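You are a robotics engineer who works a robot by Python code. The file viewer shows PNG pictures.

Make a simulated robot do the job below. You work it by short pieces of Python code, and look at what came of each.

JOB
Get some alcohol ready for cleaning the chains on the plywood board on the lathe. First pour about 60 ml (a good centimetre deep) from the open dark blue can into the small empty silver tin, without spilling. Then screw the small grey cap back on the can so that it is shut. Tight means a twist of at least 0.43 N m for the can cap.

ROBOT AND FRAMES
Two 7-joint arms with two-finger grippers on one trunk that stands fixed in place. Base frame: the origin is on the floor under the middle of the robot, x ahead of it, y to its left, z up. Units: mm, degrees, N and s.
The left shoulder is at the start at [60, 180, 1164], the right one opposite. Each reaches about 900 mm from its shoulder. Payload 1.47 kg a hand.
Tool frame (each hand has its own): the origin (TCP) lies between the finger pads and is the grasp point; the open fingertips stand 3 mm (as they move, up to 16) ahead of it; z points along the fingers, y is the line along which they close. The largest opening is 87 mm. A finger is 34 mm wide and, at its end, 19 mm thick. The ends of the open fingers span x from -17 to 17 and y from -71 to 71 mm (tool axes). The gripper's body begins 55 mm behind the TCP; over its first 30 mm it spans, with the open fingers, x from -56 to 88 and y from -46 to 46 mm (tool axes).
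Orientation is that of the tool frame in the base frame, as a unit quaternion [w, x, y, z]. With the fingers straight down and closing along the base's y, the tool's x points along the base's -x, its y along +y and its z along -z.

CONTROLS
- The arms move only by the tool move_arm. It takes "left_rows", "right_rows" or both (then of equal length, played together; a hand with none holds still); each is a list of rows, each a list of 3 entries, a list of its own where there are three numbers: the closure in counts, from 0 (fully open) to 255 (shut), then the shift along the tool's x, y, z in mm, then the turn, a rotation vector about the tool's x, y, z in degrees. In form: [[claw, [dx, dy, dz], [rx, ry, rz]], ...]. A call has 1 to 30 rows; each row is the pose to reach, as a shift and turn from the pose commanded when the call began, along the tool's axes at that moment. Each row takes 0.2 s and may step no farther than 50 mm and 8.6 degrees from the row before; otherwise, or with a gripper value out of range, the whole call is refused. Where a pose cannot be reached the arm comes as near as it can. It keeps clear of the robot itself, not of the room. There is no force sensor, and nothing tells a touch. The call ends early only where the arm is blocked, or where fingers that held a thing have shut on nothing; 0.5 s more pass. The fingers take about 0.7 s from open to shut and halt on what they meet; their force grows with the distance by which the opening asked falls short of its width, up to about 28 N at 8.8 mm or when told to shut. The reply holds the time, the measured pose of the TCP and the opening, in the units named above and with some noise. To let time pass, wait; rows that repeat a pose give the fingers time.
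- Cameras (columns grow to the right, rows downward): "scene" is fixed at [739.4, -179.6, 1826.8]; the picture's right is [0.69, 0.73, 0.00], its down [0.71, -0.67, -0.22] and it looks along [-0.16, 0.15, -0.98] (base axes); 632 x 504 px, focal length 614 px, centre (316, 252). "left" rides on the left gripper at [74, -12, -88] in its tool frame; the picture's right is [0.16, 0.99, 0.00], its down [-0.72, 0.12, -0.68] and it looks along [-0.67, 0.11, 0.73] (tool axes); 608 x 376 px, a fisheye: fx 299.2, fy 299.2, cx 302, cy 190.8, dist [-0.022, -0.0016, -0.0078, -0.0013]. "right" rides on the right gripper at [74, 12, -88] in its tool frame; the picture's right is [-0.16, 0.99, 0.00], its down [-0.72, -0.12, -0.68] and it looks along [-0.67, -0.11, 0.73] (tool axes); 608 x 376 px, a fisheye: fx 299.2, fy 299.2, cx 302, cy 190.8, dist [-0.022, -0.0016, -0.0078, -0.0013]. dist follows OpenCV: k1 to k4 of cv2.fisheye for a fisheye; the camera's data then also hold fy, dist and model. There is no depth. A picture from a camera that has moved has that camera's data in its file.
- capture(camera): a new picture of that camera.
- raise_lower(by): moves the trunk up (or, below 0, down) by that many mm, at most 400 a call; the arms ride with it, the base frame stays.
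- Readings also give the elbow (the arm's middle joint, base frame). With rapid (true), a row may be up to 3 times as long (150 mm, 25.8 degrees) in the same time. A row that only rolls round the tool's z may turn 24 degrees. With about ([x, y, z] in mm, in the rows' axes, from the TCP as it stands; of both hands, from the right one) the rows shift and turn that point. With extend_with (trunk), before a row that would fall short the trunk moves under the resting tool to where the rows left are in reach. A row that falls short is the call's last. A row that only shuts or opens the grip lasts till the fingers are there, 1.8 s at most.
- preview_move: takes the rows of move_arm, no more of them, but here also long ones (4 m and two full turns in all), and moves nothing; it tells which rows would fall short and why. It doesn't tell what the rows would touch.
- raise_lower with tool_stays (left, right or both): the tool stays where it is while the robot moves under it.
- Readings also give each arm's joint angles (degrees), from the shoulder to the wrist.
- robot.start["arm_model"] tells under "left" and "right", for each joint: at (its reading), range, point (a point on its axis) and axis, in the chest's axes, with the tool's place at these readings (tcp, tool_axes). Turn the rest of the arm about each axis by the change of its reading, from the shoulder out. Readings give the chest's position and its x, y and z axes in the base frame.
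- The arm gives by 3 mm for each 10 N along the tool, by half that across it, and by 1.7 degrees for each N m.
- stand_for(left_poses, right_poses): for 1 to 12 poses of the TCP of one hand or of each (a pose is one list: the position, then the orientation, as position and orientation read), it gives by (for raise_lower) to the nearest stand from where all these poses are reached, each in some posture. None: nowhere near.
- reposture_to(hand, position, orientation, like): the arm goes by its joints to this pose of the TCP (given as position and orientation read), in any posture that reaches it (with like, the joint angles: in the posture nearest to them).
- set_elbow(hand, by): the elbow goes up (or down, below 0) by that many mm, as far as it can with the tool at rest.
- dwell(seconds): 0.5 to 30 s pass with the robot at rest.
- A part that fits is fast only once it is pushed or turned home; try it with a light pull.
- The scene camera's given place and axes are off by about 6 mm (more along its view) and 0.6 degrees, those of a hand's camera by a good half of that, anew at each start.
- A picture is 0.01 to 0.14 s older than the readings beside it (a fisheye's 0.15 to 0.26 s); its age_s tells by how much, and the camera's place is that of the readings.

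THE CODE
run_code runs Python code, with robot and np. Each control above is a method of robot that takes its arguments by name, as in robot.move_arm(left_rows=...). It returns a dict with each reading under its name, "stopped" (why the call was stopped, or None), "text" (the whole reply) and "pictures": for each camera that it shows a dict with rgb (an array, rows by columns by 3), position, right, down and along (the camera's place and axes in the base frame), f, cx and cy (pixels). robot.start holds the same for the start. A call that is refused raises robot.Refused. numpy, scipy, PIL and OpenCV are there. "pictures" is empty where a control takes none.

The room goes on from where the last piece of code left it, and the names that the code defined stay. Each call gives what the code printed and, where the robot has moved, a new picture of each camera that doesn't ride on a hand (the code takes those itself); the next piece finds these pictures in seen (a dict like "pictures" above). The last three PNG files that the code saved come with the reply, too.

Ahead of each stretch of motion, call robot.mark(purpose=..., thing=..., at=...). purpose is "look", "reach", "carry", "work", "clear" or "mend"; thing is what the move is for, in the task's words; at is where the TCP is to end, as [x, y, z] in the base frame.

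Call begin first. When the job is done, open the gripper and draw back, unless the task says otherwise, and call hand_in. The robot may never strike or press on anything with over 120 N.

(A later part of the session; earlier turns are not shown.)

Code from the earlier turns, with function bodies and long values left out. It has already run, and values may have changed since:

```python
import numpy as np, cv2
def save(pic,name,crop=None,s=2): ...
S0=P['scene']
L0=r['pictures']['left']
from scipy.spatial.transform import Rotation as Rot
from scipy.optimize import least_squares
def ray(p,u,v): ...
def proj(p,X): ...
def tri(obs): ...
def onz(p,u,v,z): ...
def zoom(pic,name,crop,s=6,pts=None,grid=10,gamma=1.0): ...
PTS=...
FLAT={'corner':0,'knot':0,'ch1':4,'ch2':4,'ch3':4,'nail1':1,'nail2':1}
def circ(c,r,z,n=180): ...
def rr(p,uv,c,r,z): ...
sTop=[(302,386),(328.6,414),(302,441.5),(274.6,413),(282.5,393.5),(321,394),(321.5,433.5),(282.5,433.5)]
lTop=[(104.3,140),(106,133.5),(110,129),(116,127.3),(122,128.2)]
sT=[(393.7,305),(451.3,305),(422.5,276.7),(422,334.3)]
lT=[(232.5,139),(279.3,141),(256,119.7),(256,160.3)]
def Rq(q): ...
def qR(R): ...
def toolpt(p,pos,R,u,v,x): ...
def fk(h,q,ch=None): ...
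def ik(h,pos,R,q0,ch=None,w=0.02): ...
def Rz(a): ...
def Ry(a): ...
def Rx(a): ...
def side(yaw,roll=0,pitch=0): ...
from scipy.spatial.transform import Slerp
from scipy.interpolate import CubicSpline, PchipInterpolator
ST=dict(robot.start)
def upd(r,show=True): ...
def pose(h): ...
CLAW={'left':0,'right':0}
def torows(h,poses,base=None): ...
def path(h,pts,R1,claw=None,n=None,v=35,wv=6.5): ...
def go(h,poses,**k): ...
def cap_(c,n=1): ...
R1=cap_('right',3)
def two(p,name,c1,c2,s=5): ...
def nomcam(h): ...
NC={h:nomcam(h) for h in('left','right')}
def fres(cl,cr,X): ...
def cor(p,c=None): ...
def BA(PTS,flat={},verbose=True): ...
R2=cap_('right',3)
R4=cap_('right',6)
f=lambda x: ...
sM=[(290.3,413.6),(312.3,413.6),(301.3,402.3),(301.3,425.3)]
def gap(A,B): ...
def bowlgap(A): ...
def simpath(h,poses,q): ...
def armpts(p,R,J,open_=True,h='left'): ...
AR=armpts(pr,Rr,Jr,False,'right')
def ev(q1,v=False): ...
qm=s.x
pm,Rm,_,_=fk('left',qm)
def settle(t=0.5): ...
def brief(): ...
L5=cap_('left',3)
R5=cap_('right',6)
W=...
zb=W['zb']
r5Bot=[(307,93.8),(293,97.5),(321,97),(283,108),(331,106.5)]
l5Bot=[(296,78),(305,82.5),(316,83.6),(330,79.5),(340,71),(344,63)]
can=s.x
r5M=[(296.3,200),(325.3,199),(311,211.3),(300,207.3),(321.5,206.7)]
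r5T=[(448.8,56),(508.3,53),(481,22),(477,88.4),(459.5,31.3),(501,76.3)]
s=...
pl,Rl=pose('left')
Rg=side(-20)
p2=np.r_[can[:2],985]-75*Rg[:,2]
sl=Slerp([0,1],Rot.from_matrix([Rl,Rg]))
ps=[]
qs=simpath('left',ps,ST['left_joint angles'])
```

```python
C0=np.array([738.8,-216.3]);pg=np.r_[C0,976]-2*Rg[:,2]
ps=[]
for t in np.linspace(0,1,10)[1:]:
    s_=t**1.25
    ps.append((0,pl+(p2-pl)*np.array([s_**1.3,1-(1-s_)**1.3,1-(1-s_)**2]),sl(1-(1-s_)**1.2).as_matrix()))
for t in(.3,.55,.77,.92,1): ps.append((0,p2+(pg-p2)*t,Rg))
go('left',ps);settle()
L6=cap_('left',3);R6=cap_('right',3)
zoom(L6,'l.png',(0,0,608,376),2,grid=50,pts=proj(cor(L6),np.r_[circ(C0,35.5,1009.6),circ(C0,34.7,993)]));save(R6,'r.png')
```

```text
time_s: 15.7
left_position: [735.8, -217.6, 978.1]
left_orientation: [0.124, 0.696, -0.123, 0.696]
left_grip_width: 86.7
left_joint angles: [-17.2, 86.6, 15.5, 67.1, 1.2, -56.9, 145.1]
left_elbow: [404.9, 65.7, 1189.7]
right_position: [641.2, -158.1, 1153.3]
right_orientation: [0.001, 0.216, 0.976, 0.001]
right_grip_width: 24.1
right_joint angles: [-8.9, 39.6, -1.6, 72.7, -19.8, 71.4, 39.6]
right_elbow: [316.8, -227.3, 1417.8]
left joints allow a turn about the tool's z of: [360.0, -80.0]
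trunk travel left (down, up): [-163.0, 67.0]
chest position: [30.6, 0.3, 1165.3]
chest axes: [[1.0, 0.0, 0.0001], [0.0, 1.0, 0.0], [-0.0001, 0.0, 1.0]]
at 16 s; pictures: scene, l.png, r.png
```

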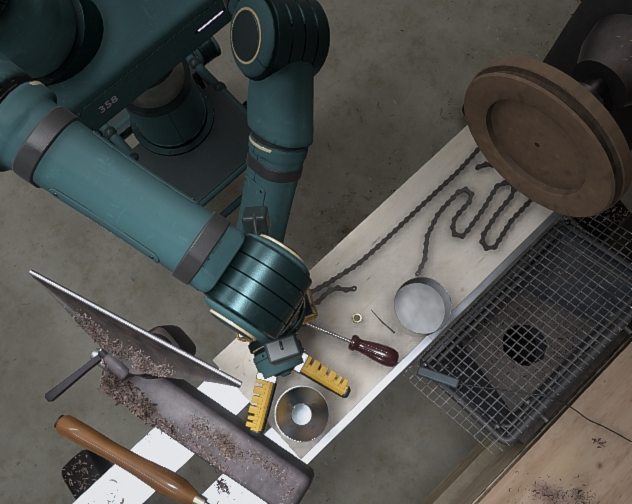

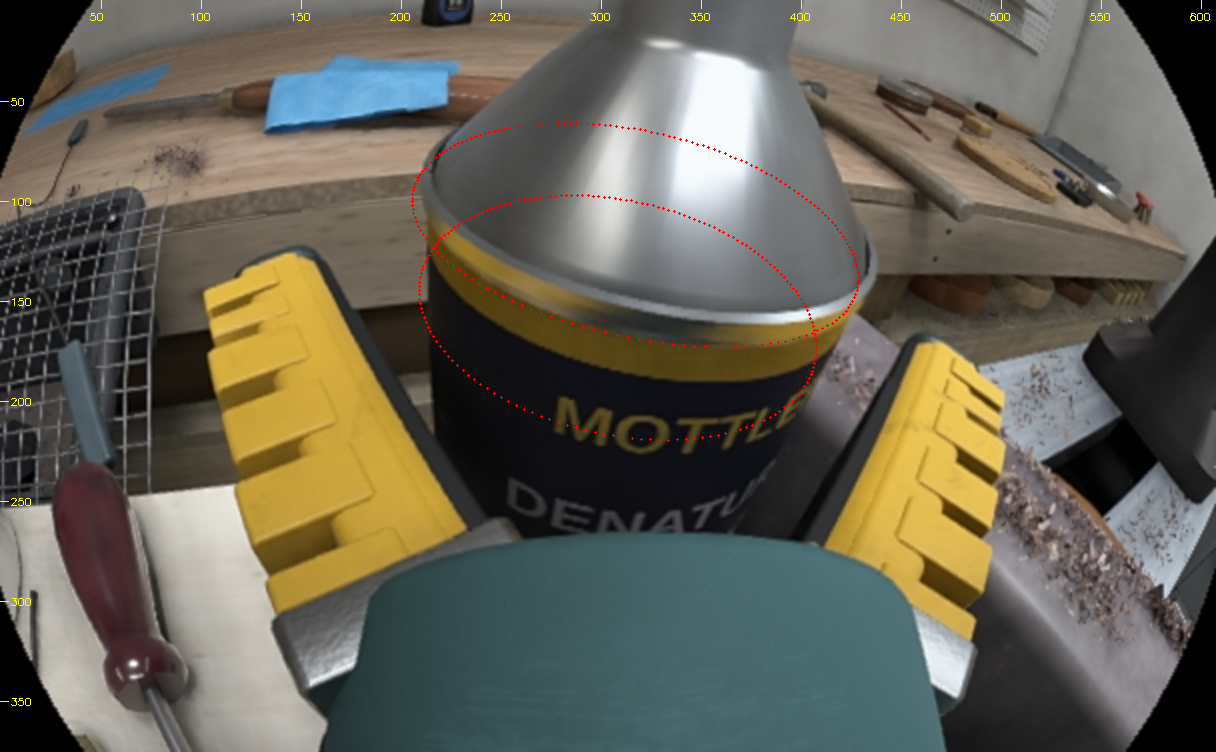

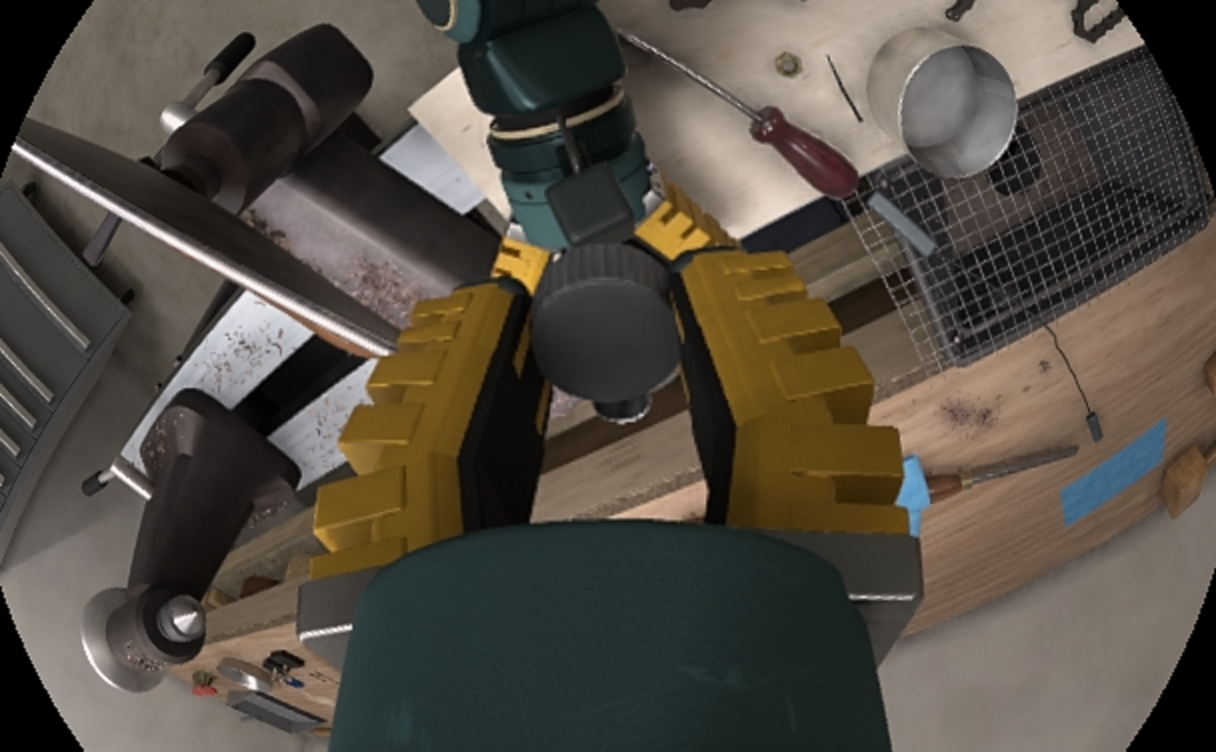

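```python
upd(robot.move_arm(left_rows=[[255,[0,0,0],[0,0,0]]]),False);CLAW['left']=255
settle();brief()
L7=cap_('left',3);S7=cap_('scene',4)
zoom(L6,'a.png',(190,0,470,230),4,gamma=.8);zoom(L7,'b.png',(100,0,520,330),3,gamma=.7,grid=20);zoom(S7,'c.png',(235,335,365,455),8,gamma=.8)
```

```text
left [737.1, -217.3, 977.8] [0.124, 0.697, -0.121, 0.696] 65.7 [-17.2, 86.8, 15.5, 66.9, 1.2, -56.8, 145.2] [402.8, 64.6, 1192.0]
right [641.3, -158.1, 1153.2] [0.001, 0.216, 0.976, 0.001] 24.1 [-8.9, 39.6, -1.6, 72.7, -19.8, 71.4, 39.6] [316.8, -227.3, 1417.8]
t 17.9 stopped None [30.7, 0.3, 1165.3]
at 18 s; pictures: scene, a.png, b.png, c.png
```

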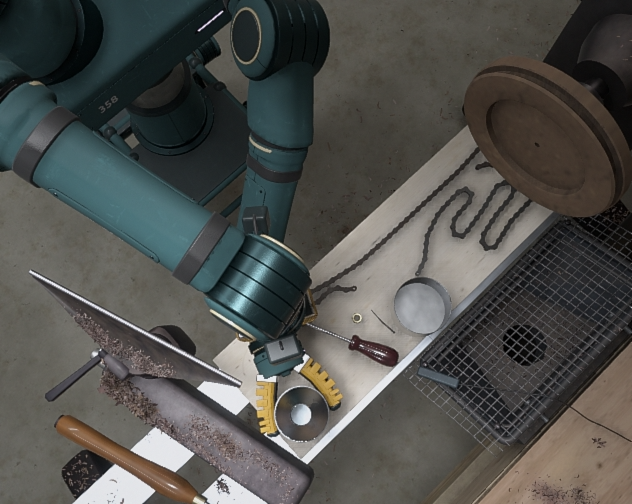

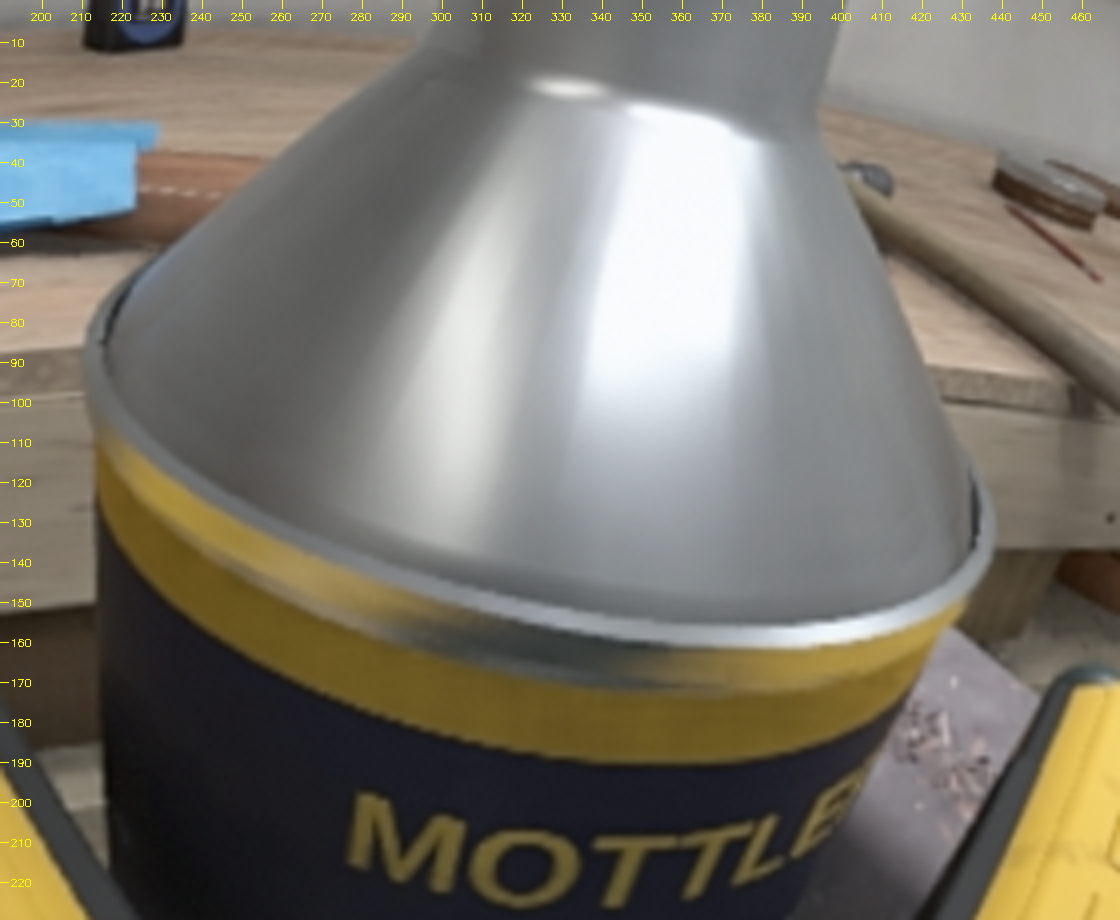

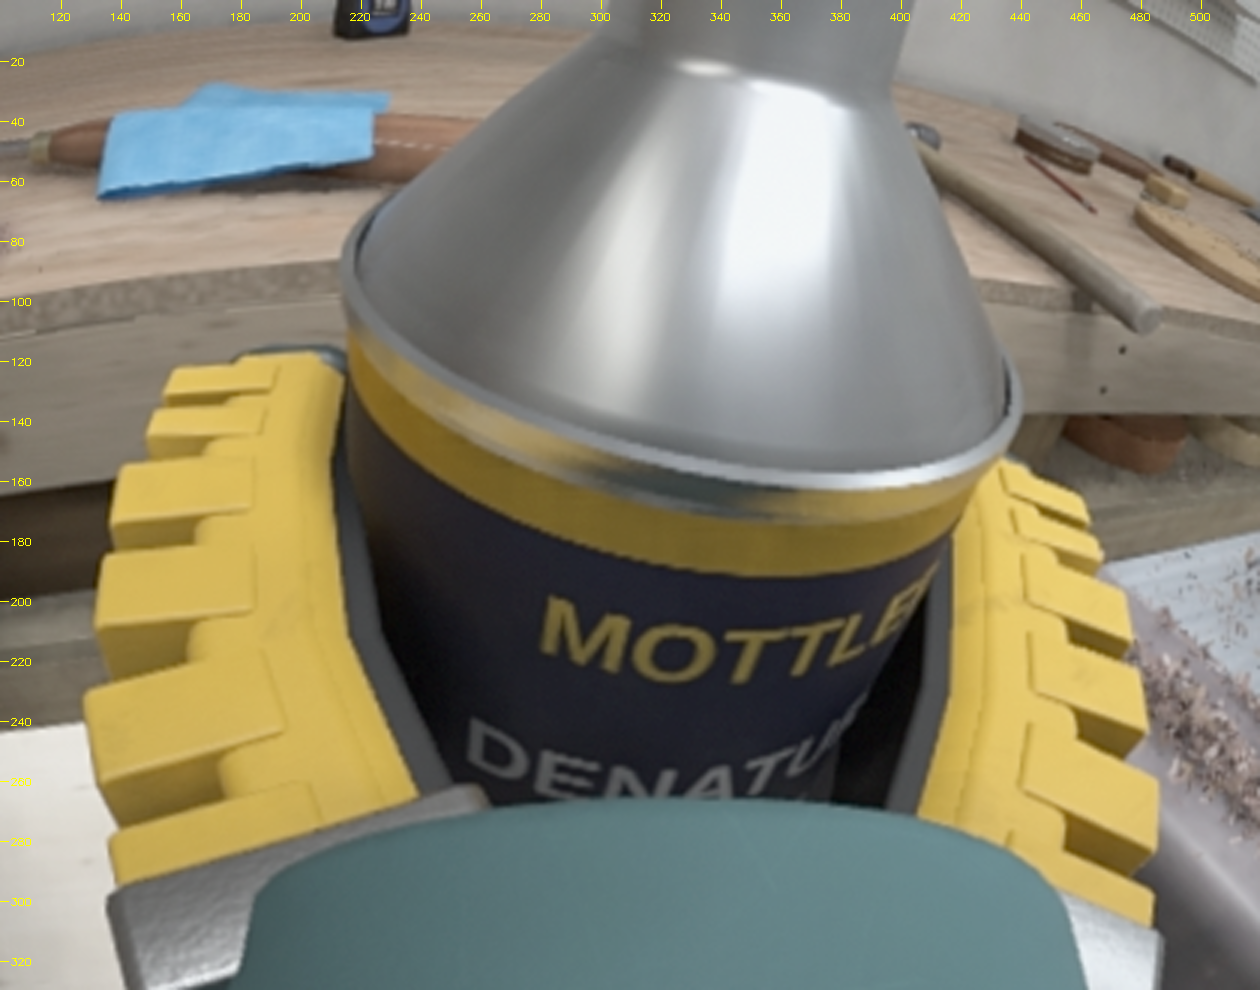

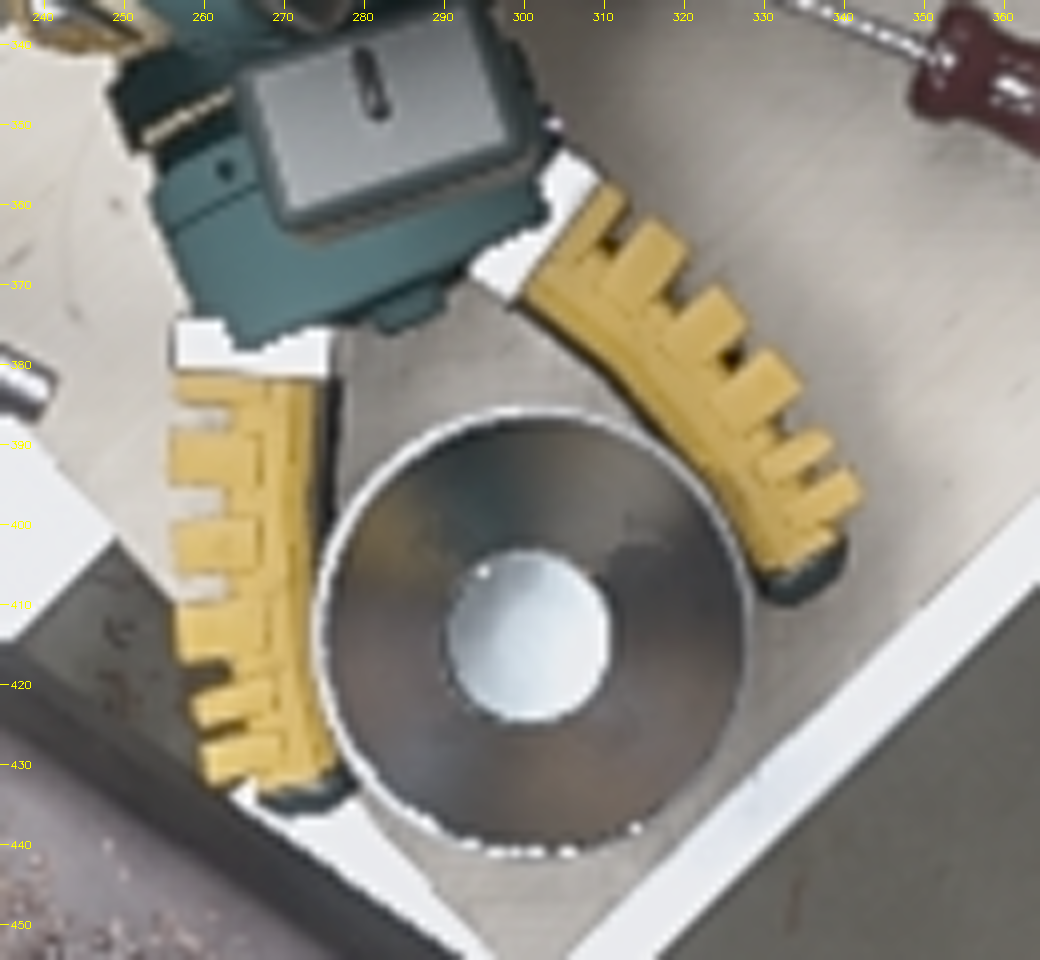

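```python
robot.mark(purpose='carry',thing='dark blue can',at=[748,80,1030])
PG,RG=pose('left')
go('left',path('left',[PG+[0,8,32]],Rg,n=4));settle()
L8=cap_('left',3)
def shift(a,b,box):
    A=cv2.cvtColor(a['rgb'],cv2.COLOR_RGB2GRAY).astype(np.float32);B=cv2.cvtColor(b['rgb'],cv2.COLOR_RGB2GRAY).astype(np.float32)
    x0,y0,x1,y1=box;m=min(25,y0,x0)
    r=cv2.matchTemplate(B[y0-m:y1+m,x0-m:x1+m],A[y0:y1,x0:x1],cv2.TM_CCOEFF_NORMED)
    j,i=np.unravel_index(r.argmax(),r.shape)
    def sub(a,b,c):return 0.5*(a-c)/(a-2*b+c)
    try: return round(float(i-m+sub(*r[j,i-1:i+2])),2),round(float(j-m+sub(*r[j-1:j+2,i])),2),round(float(r.max()),2)
    except Exception: return i-m,j-m,r.max()
def slip(p): return shift(L7,p,(275,192,390,232)),shift(L7,p,(255,236,360,262)),shift(L7,p,(385,130,425,185))
print(slip(L8))
cl=cor(NC['left'])
rim=[(213.5,88),(440.8,133),(372,162.5),(300,151.5),(250,131),(410,159),(225,112),(431,149)]
def ft(x):
    return [np.hypot(*(toolpt(cl,np.zeros(3),np.eye(3),u,v,x[0])[1:]-x[1:]))-35.5 for u,v in rim]
def toolpt2(p,u,v,x):
    o,d=ray(p,u,v);return o+d*(x-o[0])/d[0]
s=least_squares(lambda x:[np.hypot(*(toolpt2(cl,u,v,x[0])[1:]-x[1:]))-35.5 for u,v in rim],[33,0,2]);print('rim in tool',s.x.round(1),s.fun.round(1))
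# held volume against tilt
hh=np.arange(1.5,154,1.);rin=np.interp(hh,[0,112,139,154],[34.2,34.2,12.8,12.8])
def Vhold(th,head=0):
    t=np.radians(th);a=12.8-((154-hh)*np.cos(t)+head)/np.sin(t);a=np.clip(a/rin,-1,1)
    return (rin**2*(np.arccos(a)-a*np.sqrt(1-a*a))).sum()/1000
print('full',(np.pi*rin**2).sum()/1000,[(t,round(Vhold(t))) for t in range(40,116,5)])
save(L8,'l.png')
```

```text
time_s: 19.1
left_position: [737.0, -208.4, 1011.0]
left_orientation: [0.124, 0.697, -0.121, 0.696]
left_grip_width: 65.7
left_joint angles: [-16.6, 81.8, 16.5, 71.7, 2.3, -56.7, 143.9]
left_elbow: [408.0, 77.3, 1219.7]
right_position: [640.8, -158.8, 1153.6]
right_orientation: [0.001, 0.216, 0.976, 0.001]
right_grip_width: 24.1
right_joint angles: [-8.9, 39.6, -1.6, 72.7, -19.8, 71.4, 39.6]
right_elbow: [316.8, -227.3, 1417.8]
left joints allow a turn about the tool's z of: [360.0, -90.0]
trunk travel left (down, up): [-163.0, 67.0]
chest position: [31.0, 0.2, 1165.3]
chest axes: [[1.0, 0.0, -0.0002], [0.0, 1.0, 0.0001], [0.0002, -0.0001, 1.0]]
((-0.08, 0.09, 0.99), (-0.1, 0.05, 0.99), (0.26, 0.09, 0.99))
rim in tool [34.9  0.1  0.9] [-0.1  0.3 -0.1  0.3  0.2 -0.2 -0.1 -0.3]
full 465.6700686249627 [(40, 459), (45, 455), (50, 447), (55, 437), (60, 422), (65, 402), (70, 370), (75, 318), (80, 253), (85, 184), (90, 119), (95, 61), (100, 22), (105, 8), (110, 2), (115, 0)]
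at 20 s; pictures: scene, l.png
```

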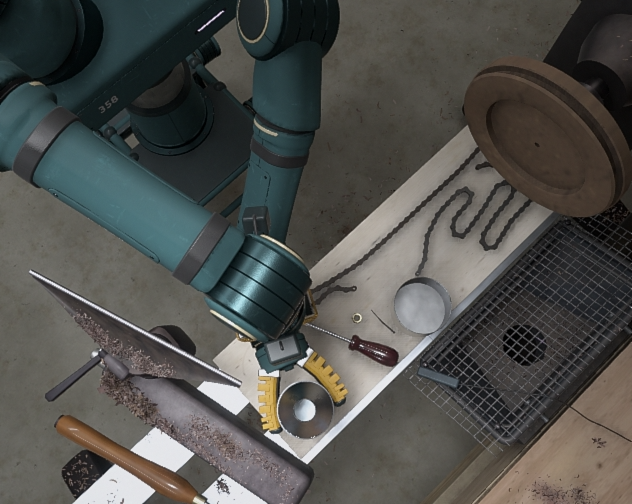

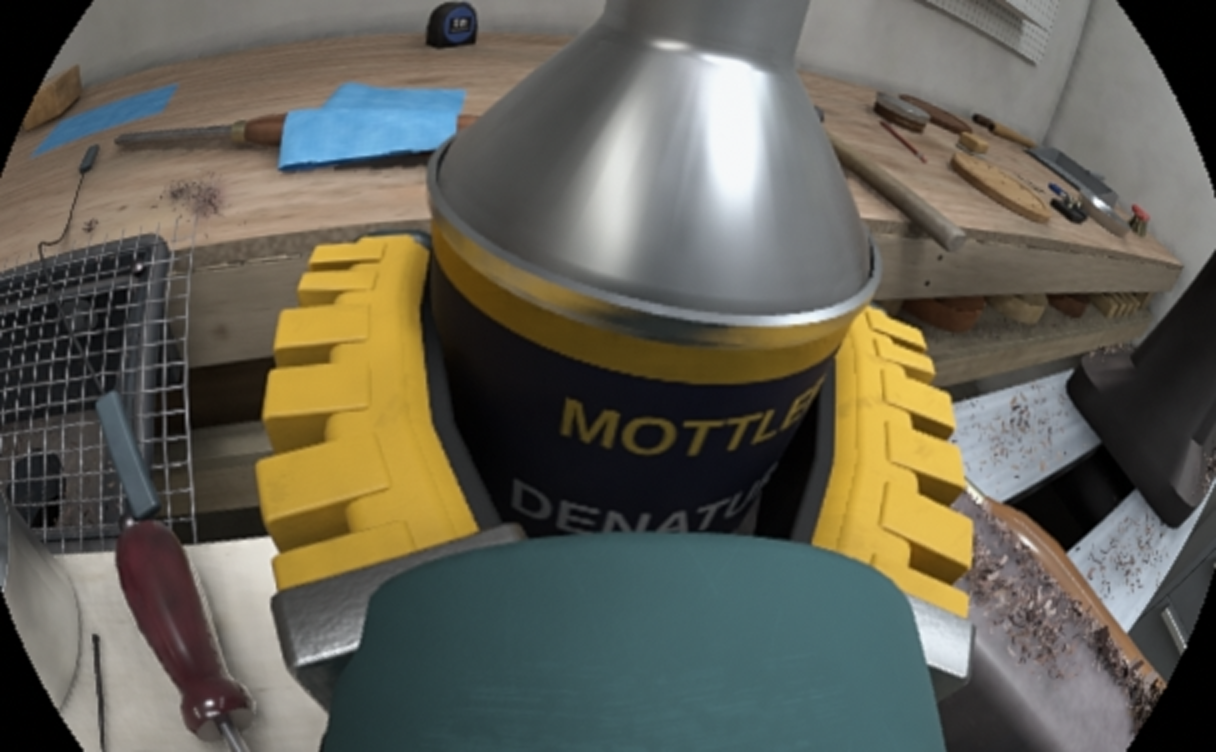

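```python
YP=-8
go('left',path('left',[(740,-140,1019),(744,-80,1040),(747,40,1045)],side(YP),n=14));settle(1.0)
L9=cap_('left',2);R9=cap_('right',4);S9=cap_('scene',6);print(slip(L9))
zoom(S9,'a.png',(390,255,490,350),10,gamma=.8);save(R9,'r.png');save(L9,'l.png')
```

```text
time_s: 22.8
left_position: [748.3, 39.6, 1043.5]
left_orientation: [0.049, 0.707, -0.05, 0.704]
left_grip_width: 65.7
left_joint angles: [0.6, 61.5, 11.0, 96.1, -2.5, -63.8, 151.4]
left_elbow: [397.0, 224.9, 1296.8]
right_position: [640.7, -158.4, 1153.8]
right_orientation: [0.001, 0.216, 0.976, 0.001]
right_grip_width: 24.1
right_joint angles: [-8.9, 39.6, -1.6, 72.6, -19.8, 71.6, 39.6]
right_elbow: [318.3, -234.7, 1417.5]
left joints allow a turn about the tool's z of: [360.0, -110.0]
trunk travel left (down, up): [-163.0, 67.0]
chest position: [30.2, 0.9, 1163.9]
chest axes: [[1.0, 0.0, -0.0002], [0.0, 1.0, -0.0003], [0.0002, 0.0003, 1.0]]
((-0.11, 0.07, 0.99), (-0.08, 0.03, 0.91), (0.27, 7.45, 0.49))
at 24 s; pictures: scene, a.png, r.png, l.png
```

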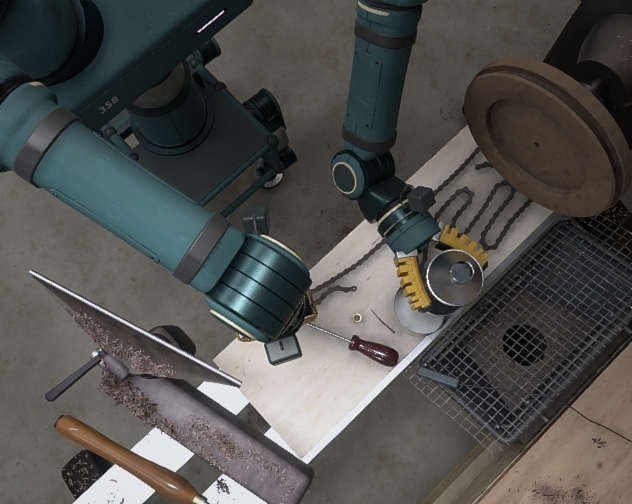

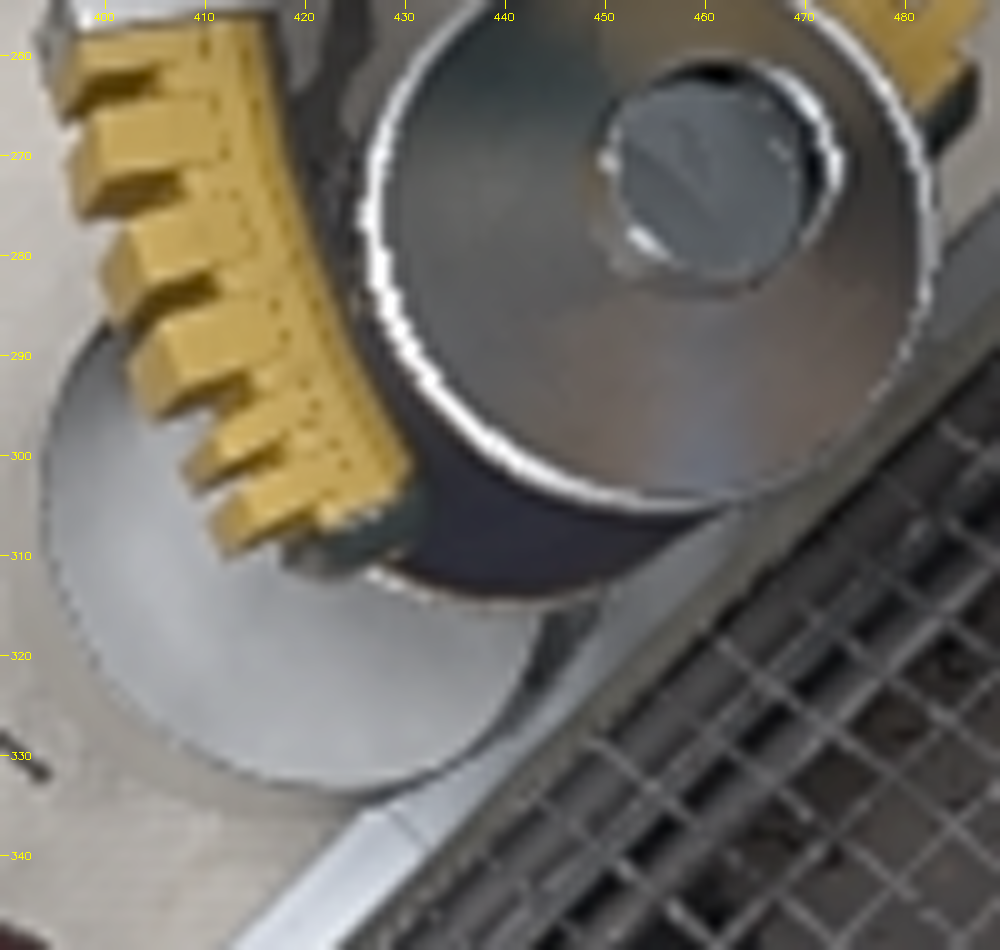

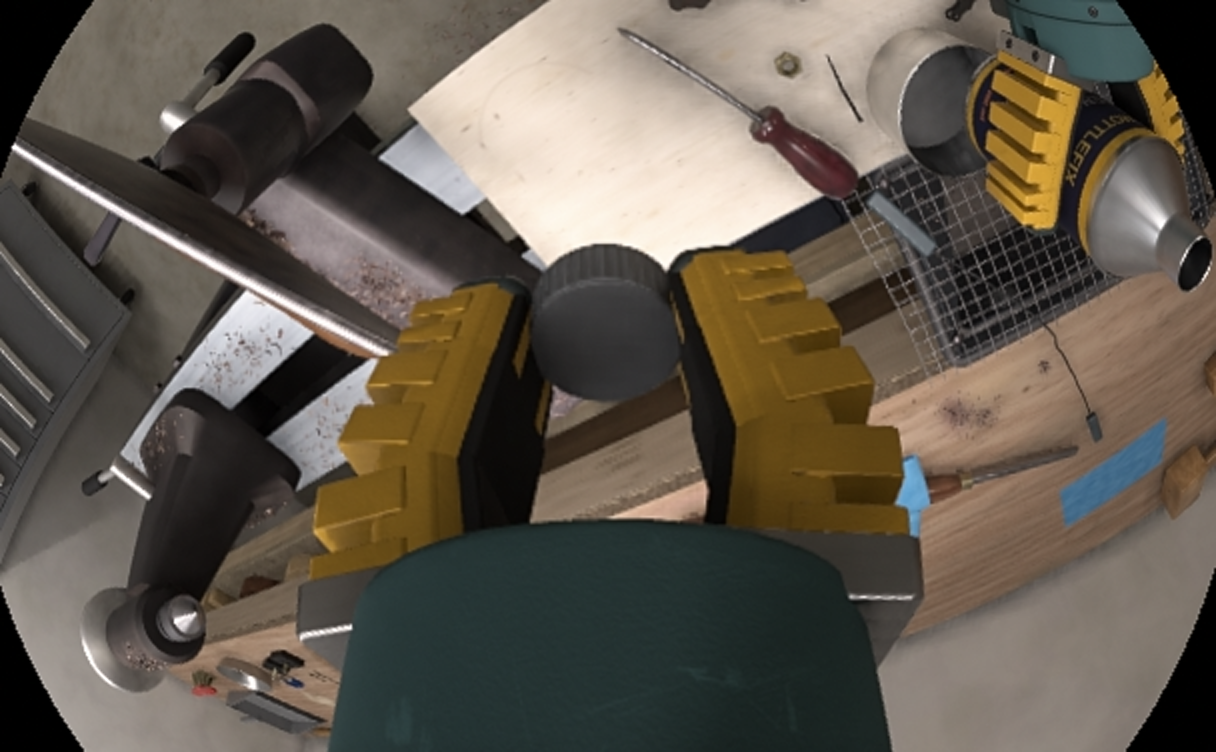

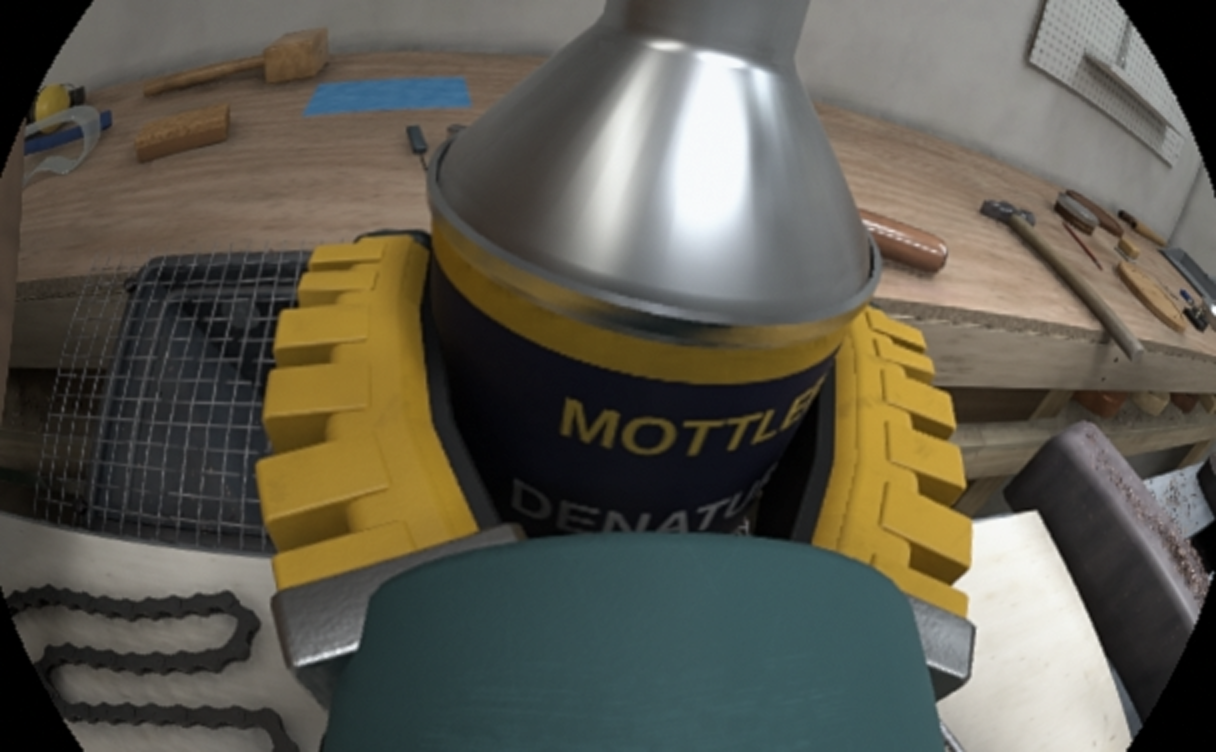

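```python
def enh(p,name,crop,s=20,lo=None,hi=None,pts=None):
    im=p['rgbf'] if 'rgbf' in p else p['rgb'].astype(float)
    q=dict(p);q['rgb']=(np.clip((im-lo)/(hi-lo),0,1)*255).astype(np.uint8);zoom(q,name,crop,s,pts=pts,grid=5)
S9=cap_('scene',16)
print(S9['rgbf'][272,450:472].round(1))
pl,Rl=pose('left');cc=pl+Rl@[0,0,1]
enh(S9,'a.png',(445,256,478,288),28,50,110)
enh(S9,'b.png',(445,256,478,288),28,50,110,pts=np.vstack([proj(cor(S9),circ(cc,34.2,pl[2]-80+h,720)) for h in(0,20,40,60,80)]+[proj(cor(S9),circ(cc,13.5,pl[2]+74,100))]))
zoom(R9,'c.png',(520,50,608,160),9,pts=np.r_[proj(cor(R9),circ(cc,13.5,pl[2]+74,60)),proj(cor(R9),circ(cc,35.5,pl[2]+34.9,100))])
```

```text
[[ 84.8  81.3  75.4]
 [109.4 109.8 109.8]
 [ 66.2  69.2  72.2]
 [ 64.4  68.4  71.9]
 [ 63.2  67.1  71. ]
 [ 61.8  65.5  69.7]
 [ 62.1  66.1  70.6]
 [ 67.2  71.8  76.7]
 [ 77.4  82.1  87. ]
 [ 71.2  76.1  81.1]
 [ 67.5  72.5  77.4]
 [ 74.6  79.8  84.8]
 [ 71.8  76.9  81.9]
 [ 70.1  75.5  79.9]
 [ 67.7  72.9  77.6]
 [ 66.1  71.   75.6]
 [ 65.1  69.9  74.6]
 [ 62.   66.8  71.4]
 [ 62.6  67.2  71.7]
 [ 79.   83.1  86.8]
 [ 28.4  31.2  34.1]
 [  6.5   8.8  11.5]]
at 24 s; pictures: a.png, b.png, c.png
```

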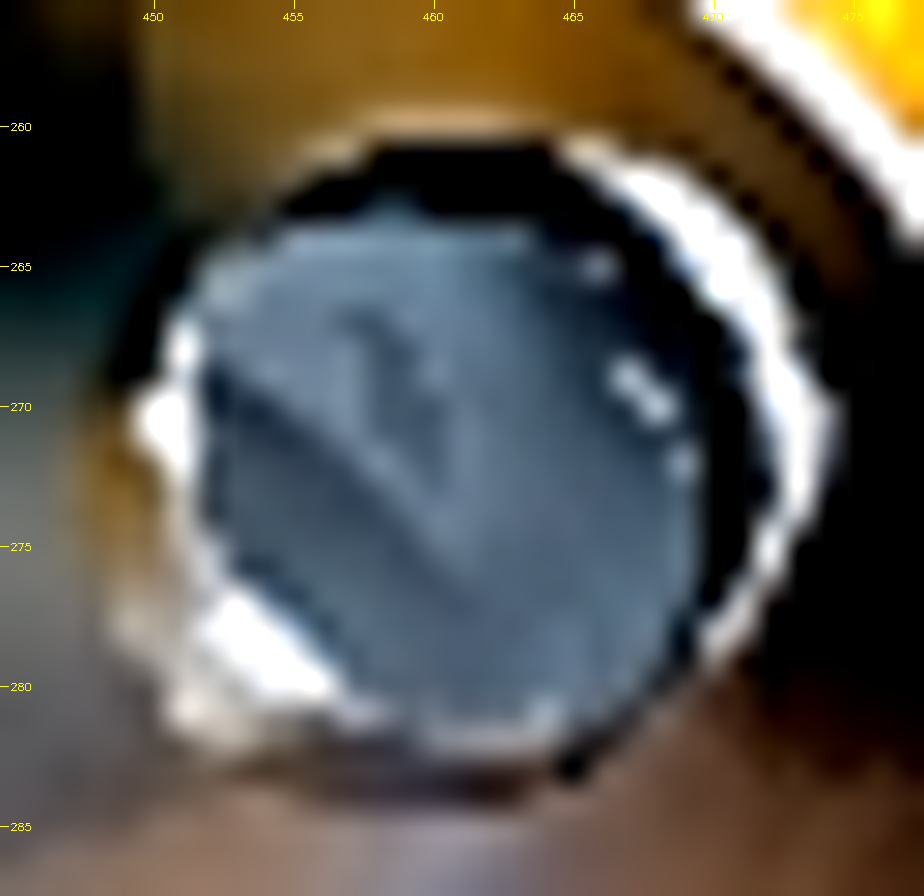

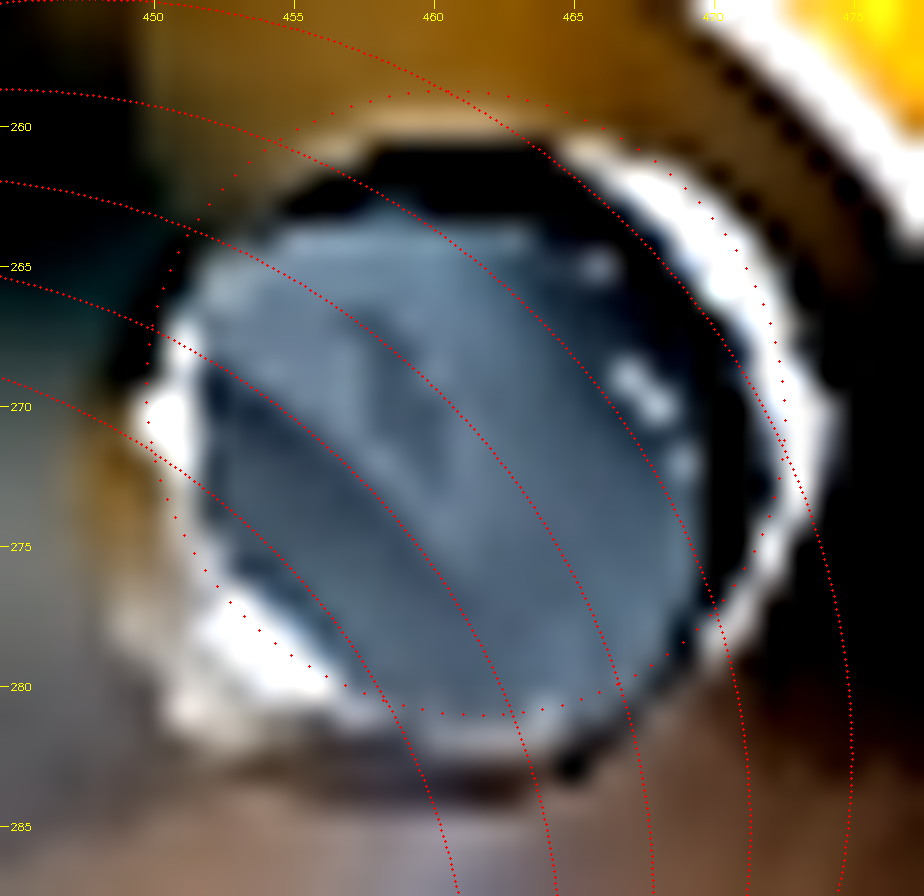

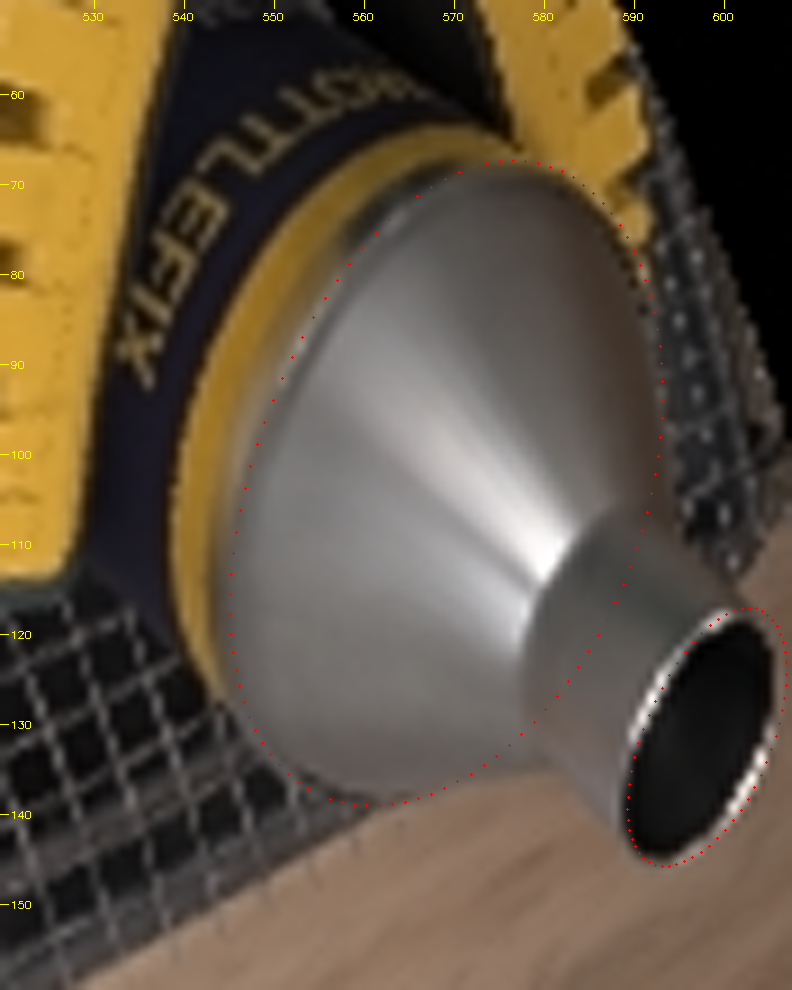

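```python
LIP=np.array([73.5,13.3,1.0])
a=np.linspace(0,2*np.pi,48,endpoint=False)
CANP=np.vstack([np.c_[np.full(48,x),r*np.cos(a),1+r*np.sin(a)] for x in np.r_[np.arange(-81,35,4),35,np.arange(38,74,3),74] for r in [np.interp(x,[-81,35,58,74],[35.5,35.5,13.5,13.5])]])
FING=np.array([[x,sg*y,z] for sg in(1,-1) for x in np.linspace(-17,17,7) for (y0,y1,z) in((35,50,14),(34,60,3),(32,60,-12),(27,55,-30),(20,46,-55)) for y in np.linspace(y0,y1,5)])
BODY=np.array([[x,y,z] for x in(65,100) for y in(-28,2) for z in(-72,-112)]+[[-57,y,z] for y in(-15,15) for z in(-65,-115)]+[[40*np.cos(t),40*np.sin(t),z] for t in a for z in(-60,-120,-192,-230)])
ALL=np.vstack([CANP,FING,BODY])
TIN=np.array([747.8,12.2]);DIRP=side(YP)[:,1]
def pourpose(th,off,z):
    R=side(YP,th);lip=np.r_[TIN,z]-off*DIRP;return lip-R@LIP,R
def clr(p,R):
    X=ALL@R.T+p
    d=np.hypot(np.maximum(np.hypot(*(X[:,:2]-TIN).T)-42.5,0),np.maximum(X[:,2]-947.5,0)).min()
    rad=np.hypot(X[:,0]-702,X[:,2]-1110)-122
    return round(d,1),round(X[:,2].min()-907,1),round(np.hypot(np.maximum(rad,0),np.maximum(214-X[:,1],0)).min(),1)
for off in(14,20):
    for th in (0,10,20,30,40,50,60,65,70,75,80,85,90,95):
        z=1130
        while min(clr(*pourpose(th,off,z-1))[:2])>=9: z-=1
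        print(off,th,z,clr(*pourpose(th,off,z)),pourpose(th,off,z)[0].round())
print(pl+Rl@LIP)
```

```text
14 0 1111 (np.float64(9.0), np.float64(49.5), np.float64(112.6)) [ 751.   39. 1038.]
14 10 1113 (np.float64(9.5), np.float64(50.0), np.float64(99.1)) [ 752.   52. 1043.]
14 20 1109 (np.float64(9.4), np.float64(49.2), np.float64(87.3)) [ 754.   63. 1044.]
14 30 1061 (np.float64(10.1), np.float64(9.1), np.float64(78.5)) [ 755.   74. 1004.]
14 40 1056 (np.float64(9.2), np.float64(16.4), np.float64(60.7)) [ 757.   83. 1008.]
14 50 1044 (np.float64(9.0), np.float64(20.7), np.float64(43.9)) [ 758.   90. 1007.]
14 60 1028 (np.float64(9.2), np.float64(24.5), np.float64(32.3)) [ 759.   96. 1003.]
14 65 1023 (np.float64(9.8), np.float64(30.6), np.float64(28.2)) [ 759.   98. 1004.]
14 70 1013 (np.float64(9.0), np.float64(31.2), np.float64(26.7)) [ 759.   99. 1000.]
14 75 988 (np.float64(9.6), np.float64(12.5), np.float64(27.7)) [759. 100. 982.]
14 80 984 (np.float64(9.7), np.float64(15.3), np.float64(27.1)) [759. 100. 984.]
14 85 978 (np.float64(9.4), np.float64(16.6), np.float64(28.6)) [759. 100. 985.]
14 90 973 (np.float64(9.3), np.float64(19.3), np.float64(30.1)) [759.  99. 986.]
14 95 969 (np.float64(9.5), np.float64(20.4), np.float64(31.4)) [759.  98. 989.]
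20 0 1111 (np.float64(9.0), np.float64(49.5), np.float64(106.7)) [ 751.   45. 1038.]
20 10 1113 (np.float64(9.5), np.float64(50.0), np.float64(93.1)) [ 753.   58. 1043.]
20 20 1101 (np.float64(9.3), np.float64(41.2), np.float64(81.3)) [ 755.   69. 1036.]
20 30 1061 (np.float64(11.8), np.float64(9.1), np.float64(72.5)) [ 756.   80. 1004.]
20 40 1056 (np.float64(9.2), np.float64(16.4), np.float64(55.9)) [ 758.   89. 1008.]
20 50 1039 (np.float64(9.3), np.float64(15.7), np.float64(41.3)) [ 759.   96. 1002.]
20 60 1025 (np.float64(9.3), np.float64(21.5), np.float64(28.0)) [ 759.  102. 1000.]
20 65 1002 (np.float64(9.0), np.float64(9.6), np.float64(30.8)) [760. 104. 983.]
20 70 991 (np.float64(11.3), np.float64(9.2), np.float64(28.0)) [760. 105. 978.]
20 75 985 (np.float64(10.8), np.float64(9.5), np.float64(23.5)) [760. 106. 979.]
20 80 978 (np.float64(10.5), np.float64(9.3), np.float64(21.9)) [760. 106. 978.]
20 85 971 (np.float64(9.3), np.float64(9.6), np.float64(22.8)) [760. 106. 978.]
20 90 967 (np.float64(9.2), np.float64(13.3), np.float64(24.4)) [760. 105. 980.]
20 95 964 (np.float64(9.5), np.float64(15.4), np.float64(25.9)) [760. 104. 984.]
[ 746.53670757   25.16519194 1117.98012407]
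at 24 s; pictures: none, as the robot has not moved
```

```python
zl=PchipInterpolator([0,10,20,30,40,50,60,65,70,75,80,85,90,95,105],[1118,1117,1112,1092,1067,1048,1031,1023,1012,996,987,981,976,972,968])
def pp_(th): return (255,*pourpose(th,15,float(zl(th))))
print([(t,clr(*pp_(t)[1:])[0].item()) for t in range(0,96,4)])
CMD={'left':pose('left')}
def goc(h,poses,**k):
    r=robot.move_arm(**{h+'_rows':torows(h,poses,CMD[h])},**k);CLAW[h]=poses[-1][0];CMD[h]=poses[-1][1:];upd(r,False)
    if r['stopped']: print('STOPPED',r['text'])
    return r
def tilt(): return round(float(np.degrees(np.arccos(pose('left')[1][2,0]))),2)
robot.mark(purpose='work',thing='pour alcohol from the can into the silver tin',at=[759,100,987])
t=np.linspace(0,1,17)[1:];s_=0.4*t+0.6*(3*t*t-2*t**3)
goc('left',[pp_(62*x) for x in s_]);settle();brief()
OBS=[]
def look(n=6):
    l=cap_('left',2);r=cap_('right',n);s=cap_('scene',n);OBS.append(dict(t=ST['time_s'],th=tilt(),l=l,r=r,s=s))
    p,R=pose('left');print('t',ST['time_s'],'tilt',tilt(),'lip',(p+R@LIP).round(1),slip(l)[:2])
    zoom(r,'a.png',(430,5,570,115),8,gamma=.8);zoom(s,'b.png',(385,255,480,342),10,gamma=.8);save(l,'l.png')
look()
```

```text
[(0, 16.0), (4, 14.6), (8, 13.7), (12, 13.3), (16, 12.6), (20, 12.6), (24, 17.2), (28, 23.6), (32, 28.6), (36, 28.6), (40, 20.2), (44, 14.0), (48, 12.3), (52, 13.0), (56, 12.7), (60, 12.1), (64, 10.9), (68, 8.9), (72, 11.8), (76, 16.1), (80, 12.8), (84, 12.0), (88, 12.2), (92, 12.2)]
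left [760.3, 99.9, 1006.0] [-0.322, 0.577, -0.405, 0.631] 65.7 [-9.1, 64.9, -12.9, 93.0, -5.1, -65.7, 111.7] [402.7, 179.3, 1293.9]
right [640.8, -158.7, 1153.7] [0.001, 0.216, 0.976, 0.001] 24.1 [-8.9, 39.6, -1.6, 72.6, -19.8, 71.5, 39.6] [318.3, -234.7, 1417.5]
t 27.7 stopped None [30.5, 0.6, 1164.1]
t 27.7 tilt 62.1 lip [ 751.2   29.3 1028.6] ((-0.21, 0.06, 0.94), (-0.09, 0.06, 0.83))
at 28 s; pictures: scene, a.png, b.png, l.png
```

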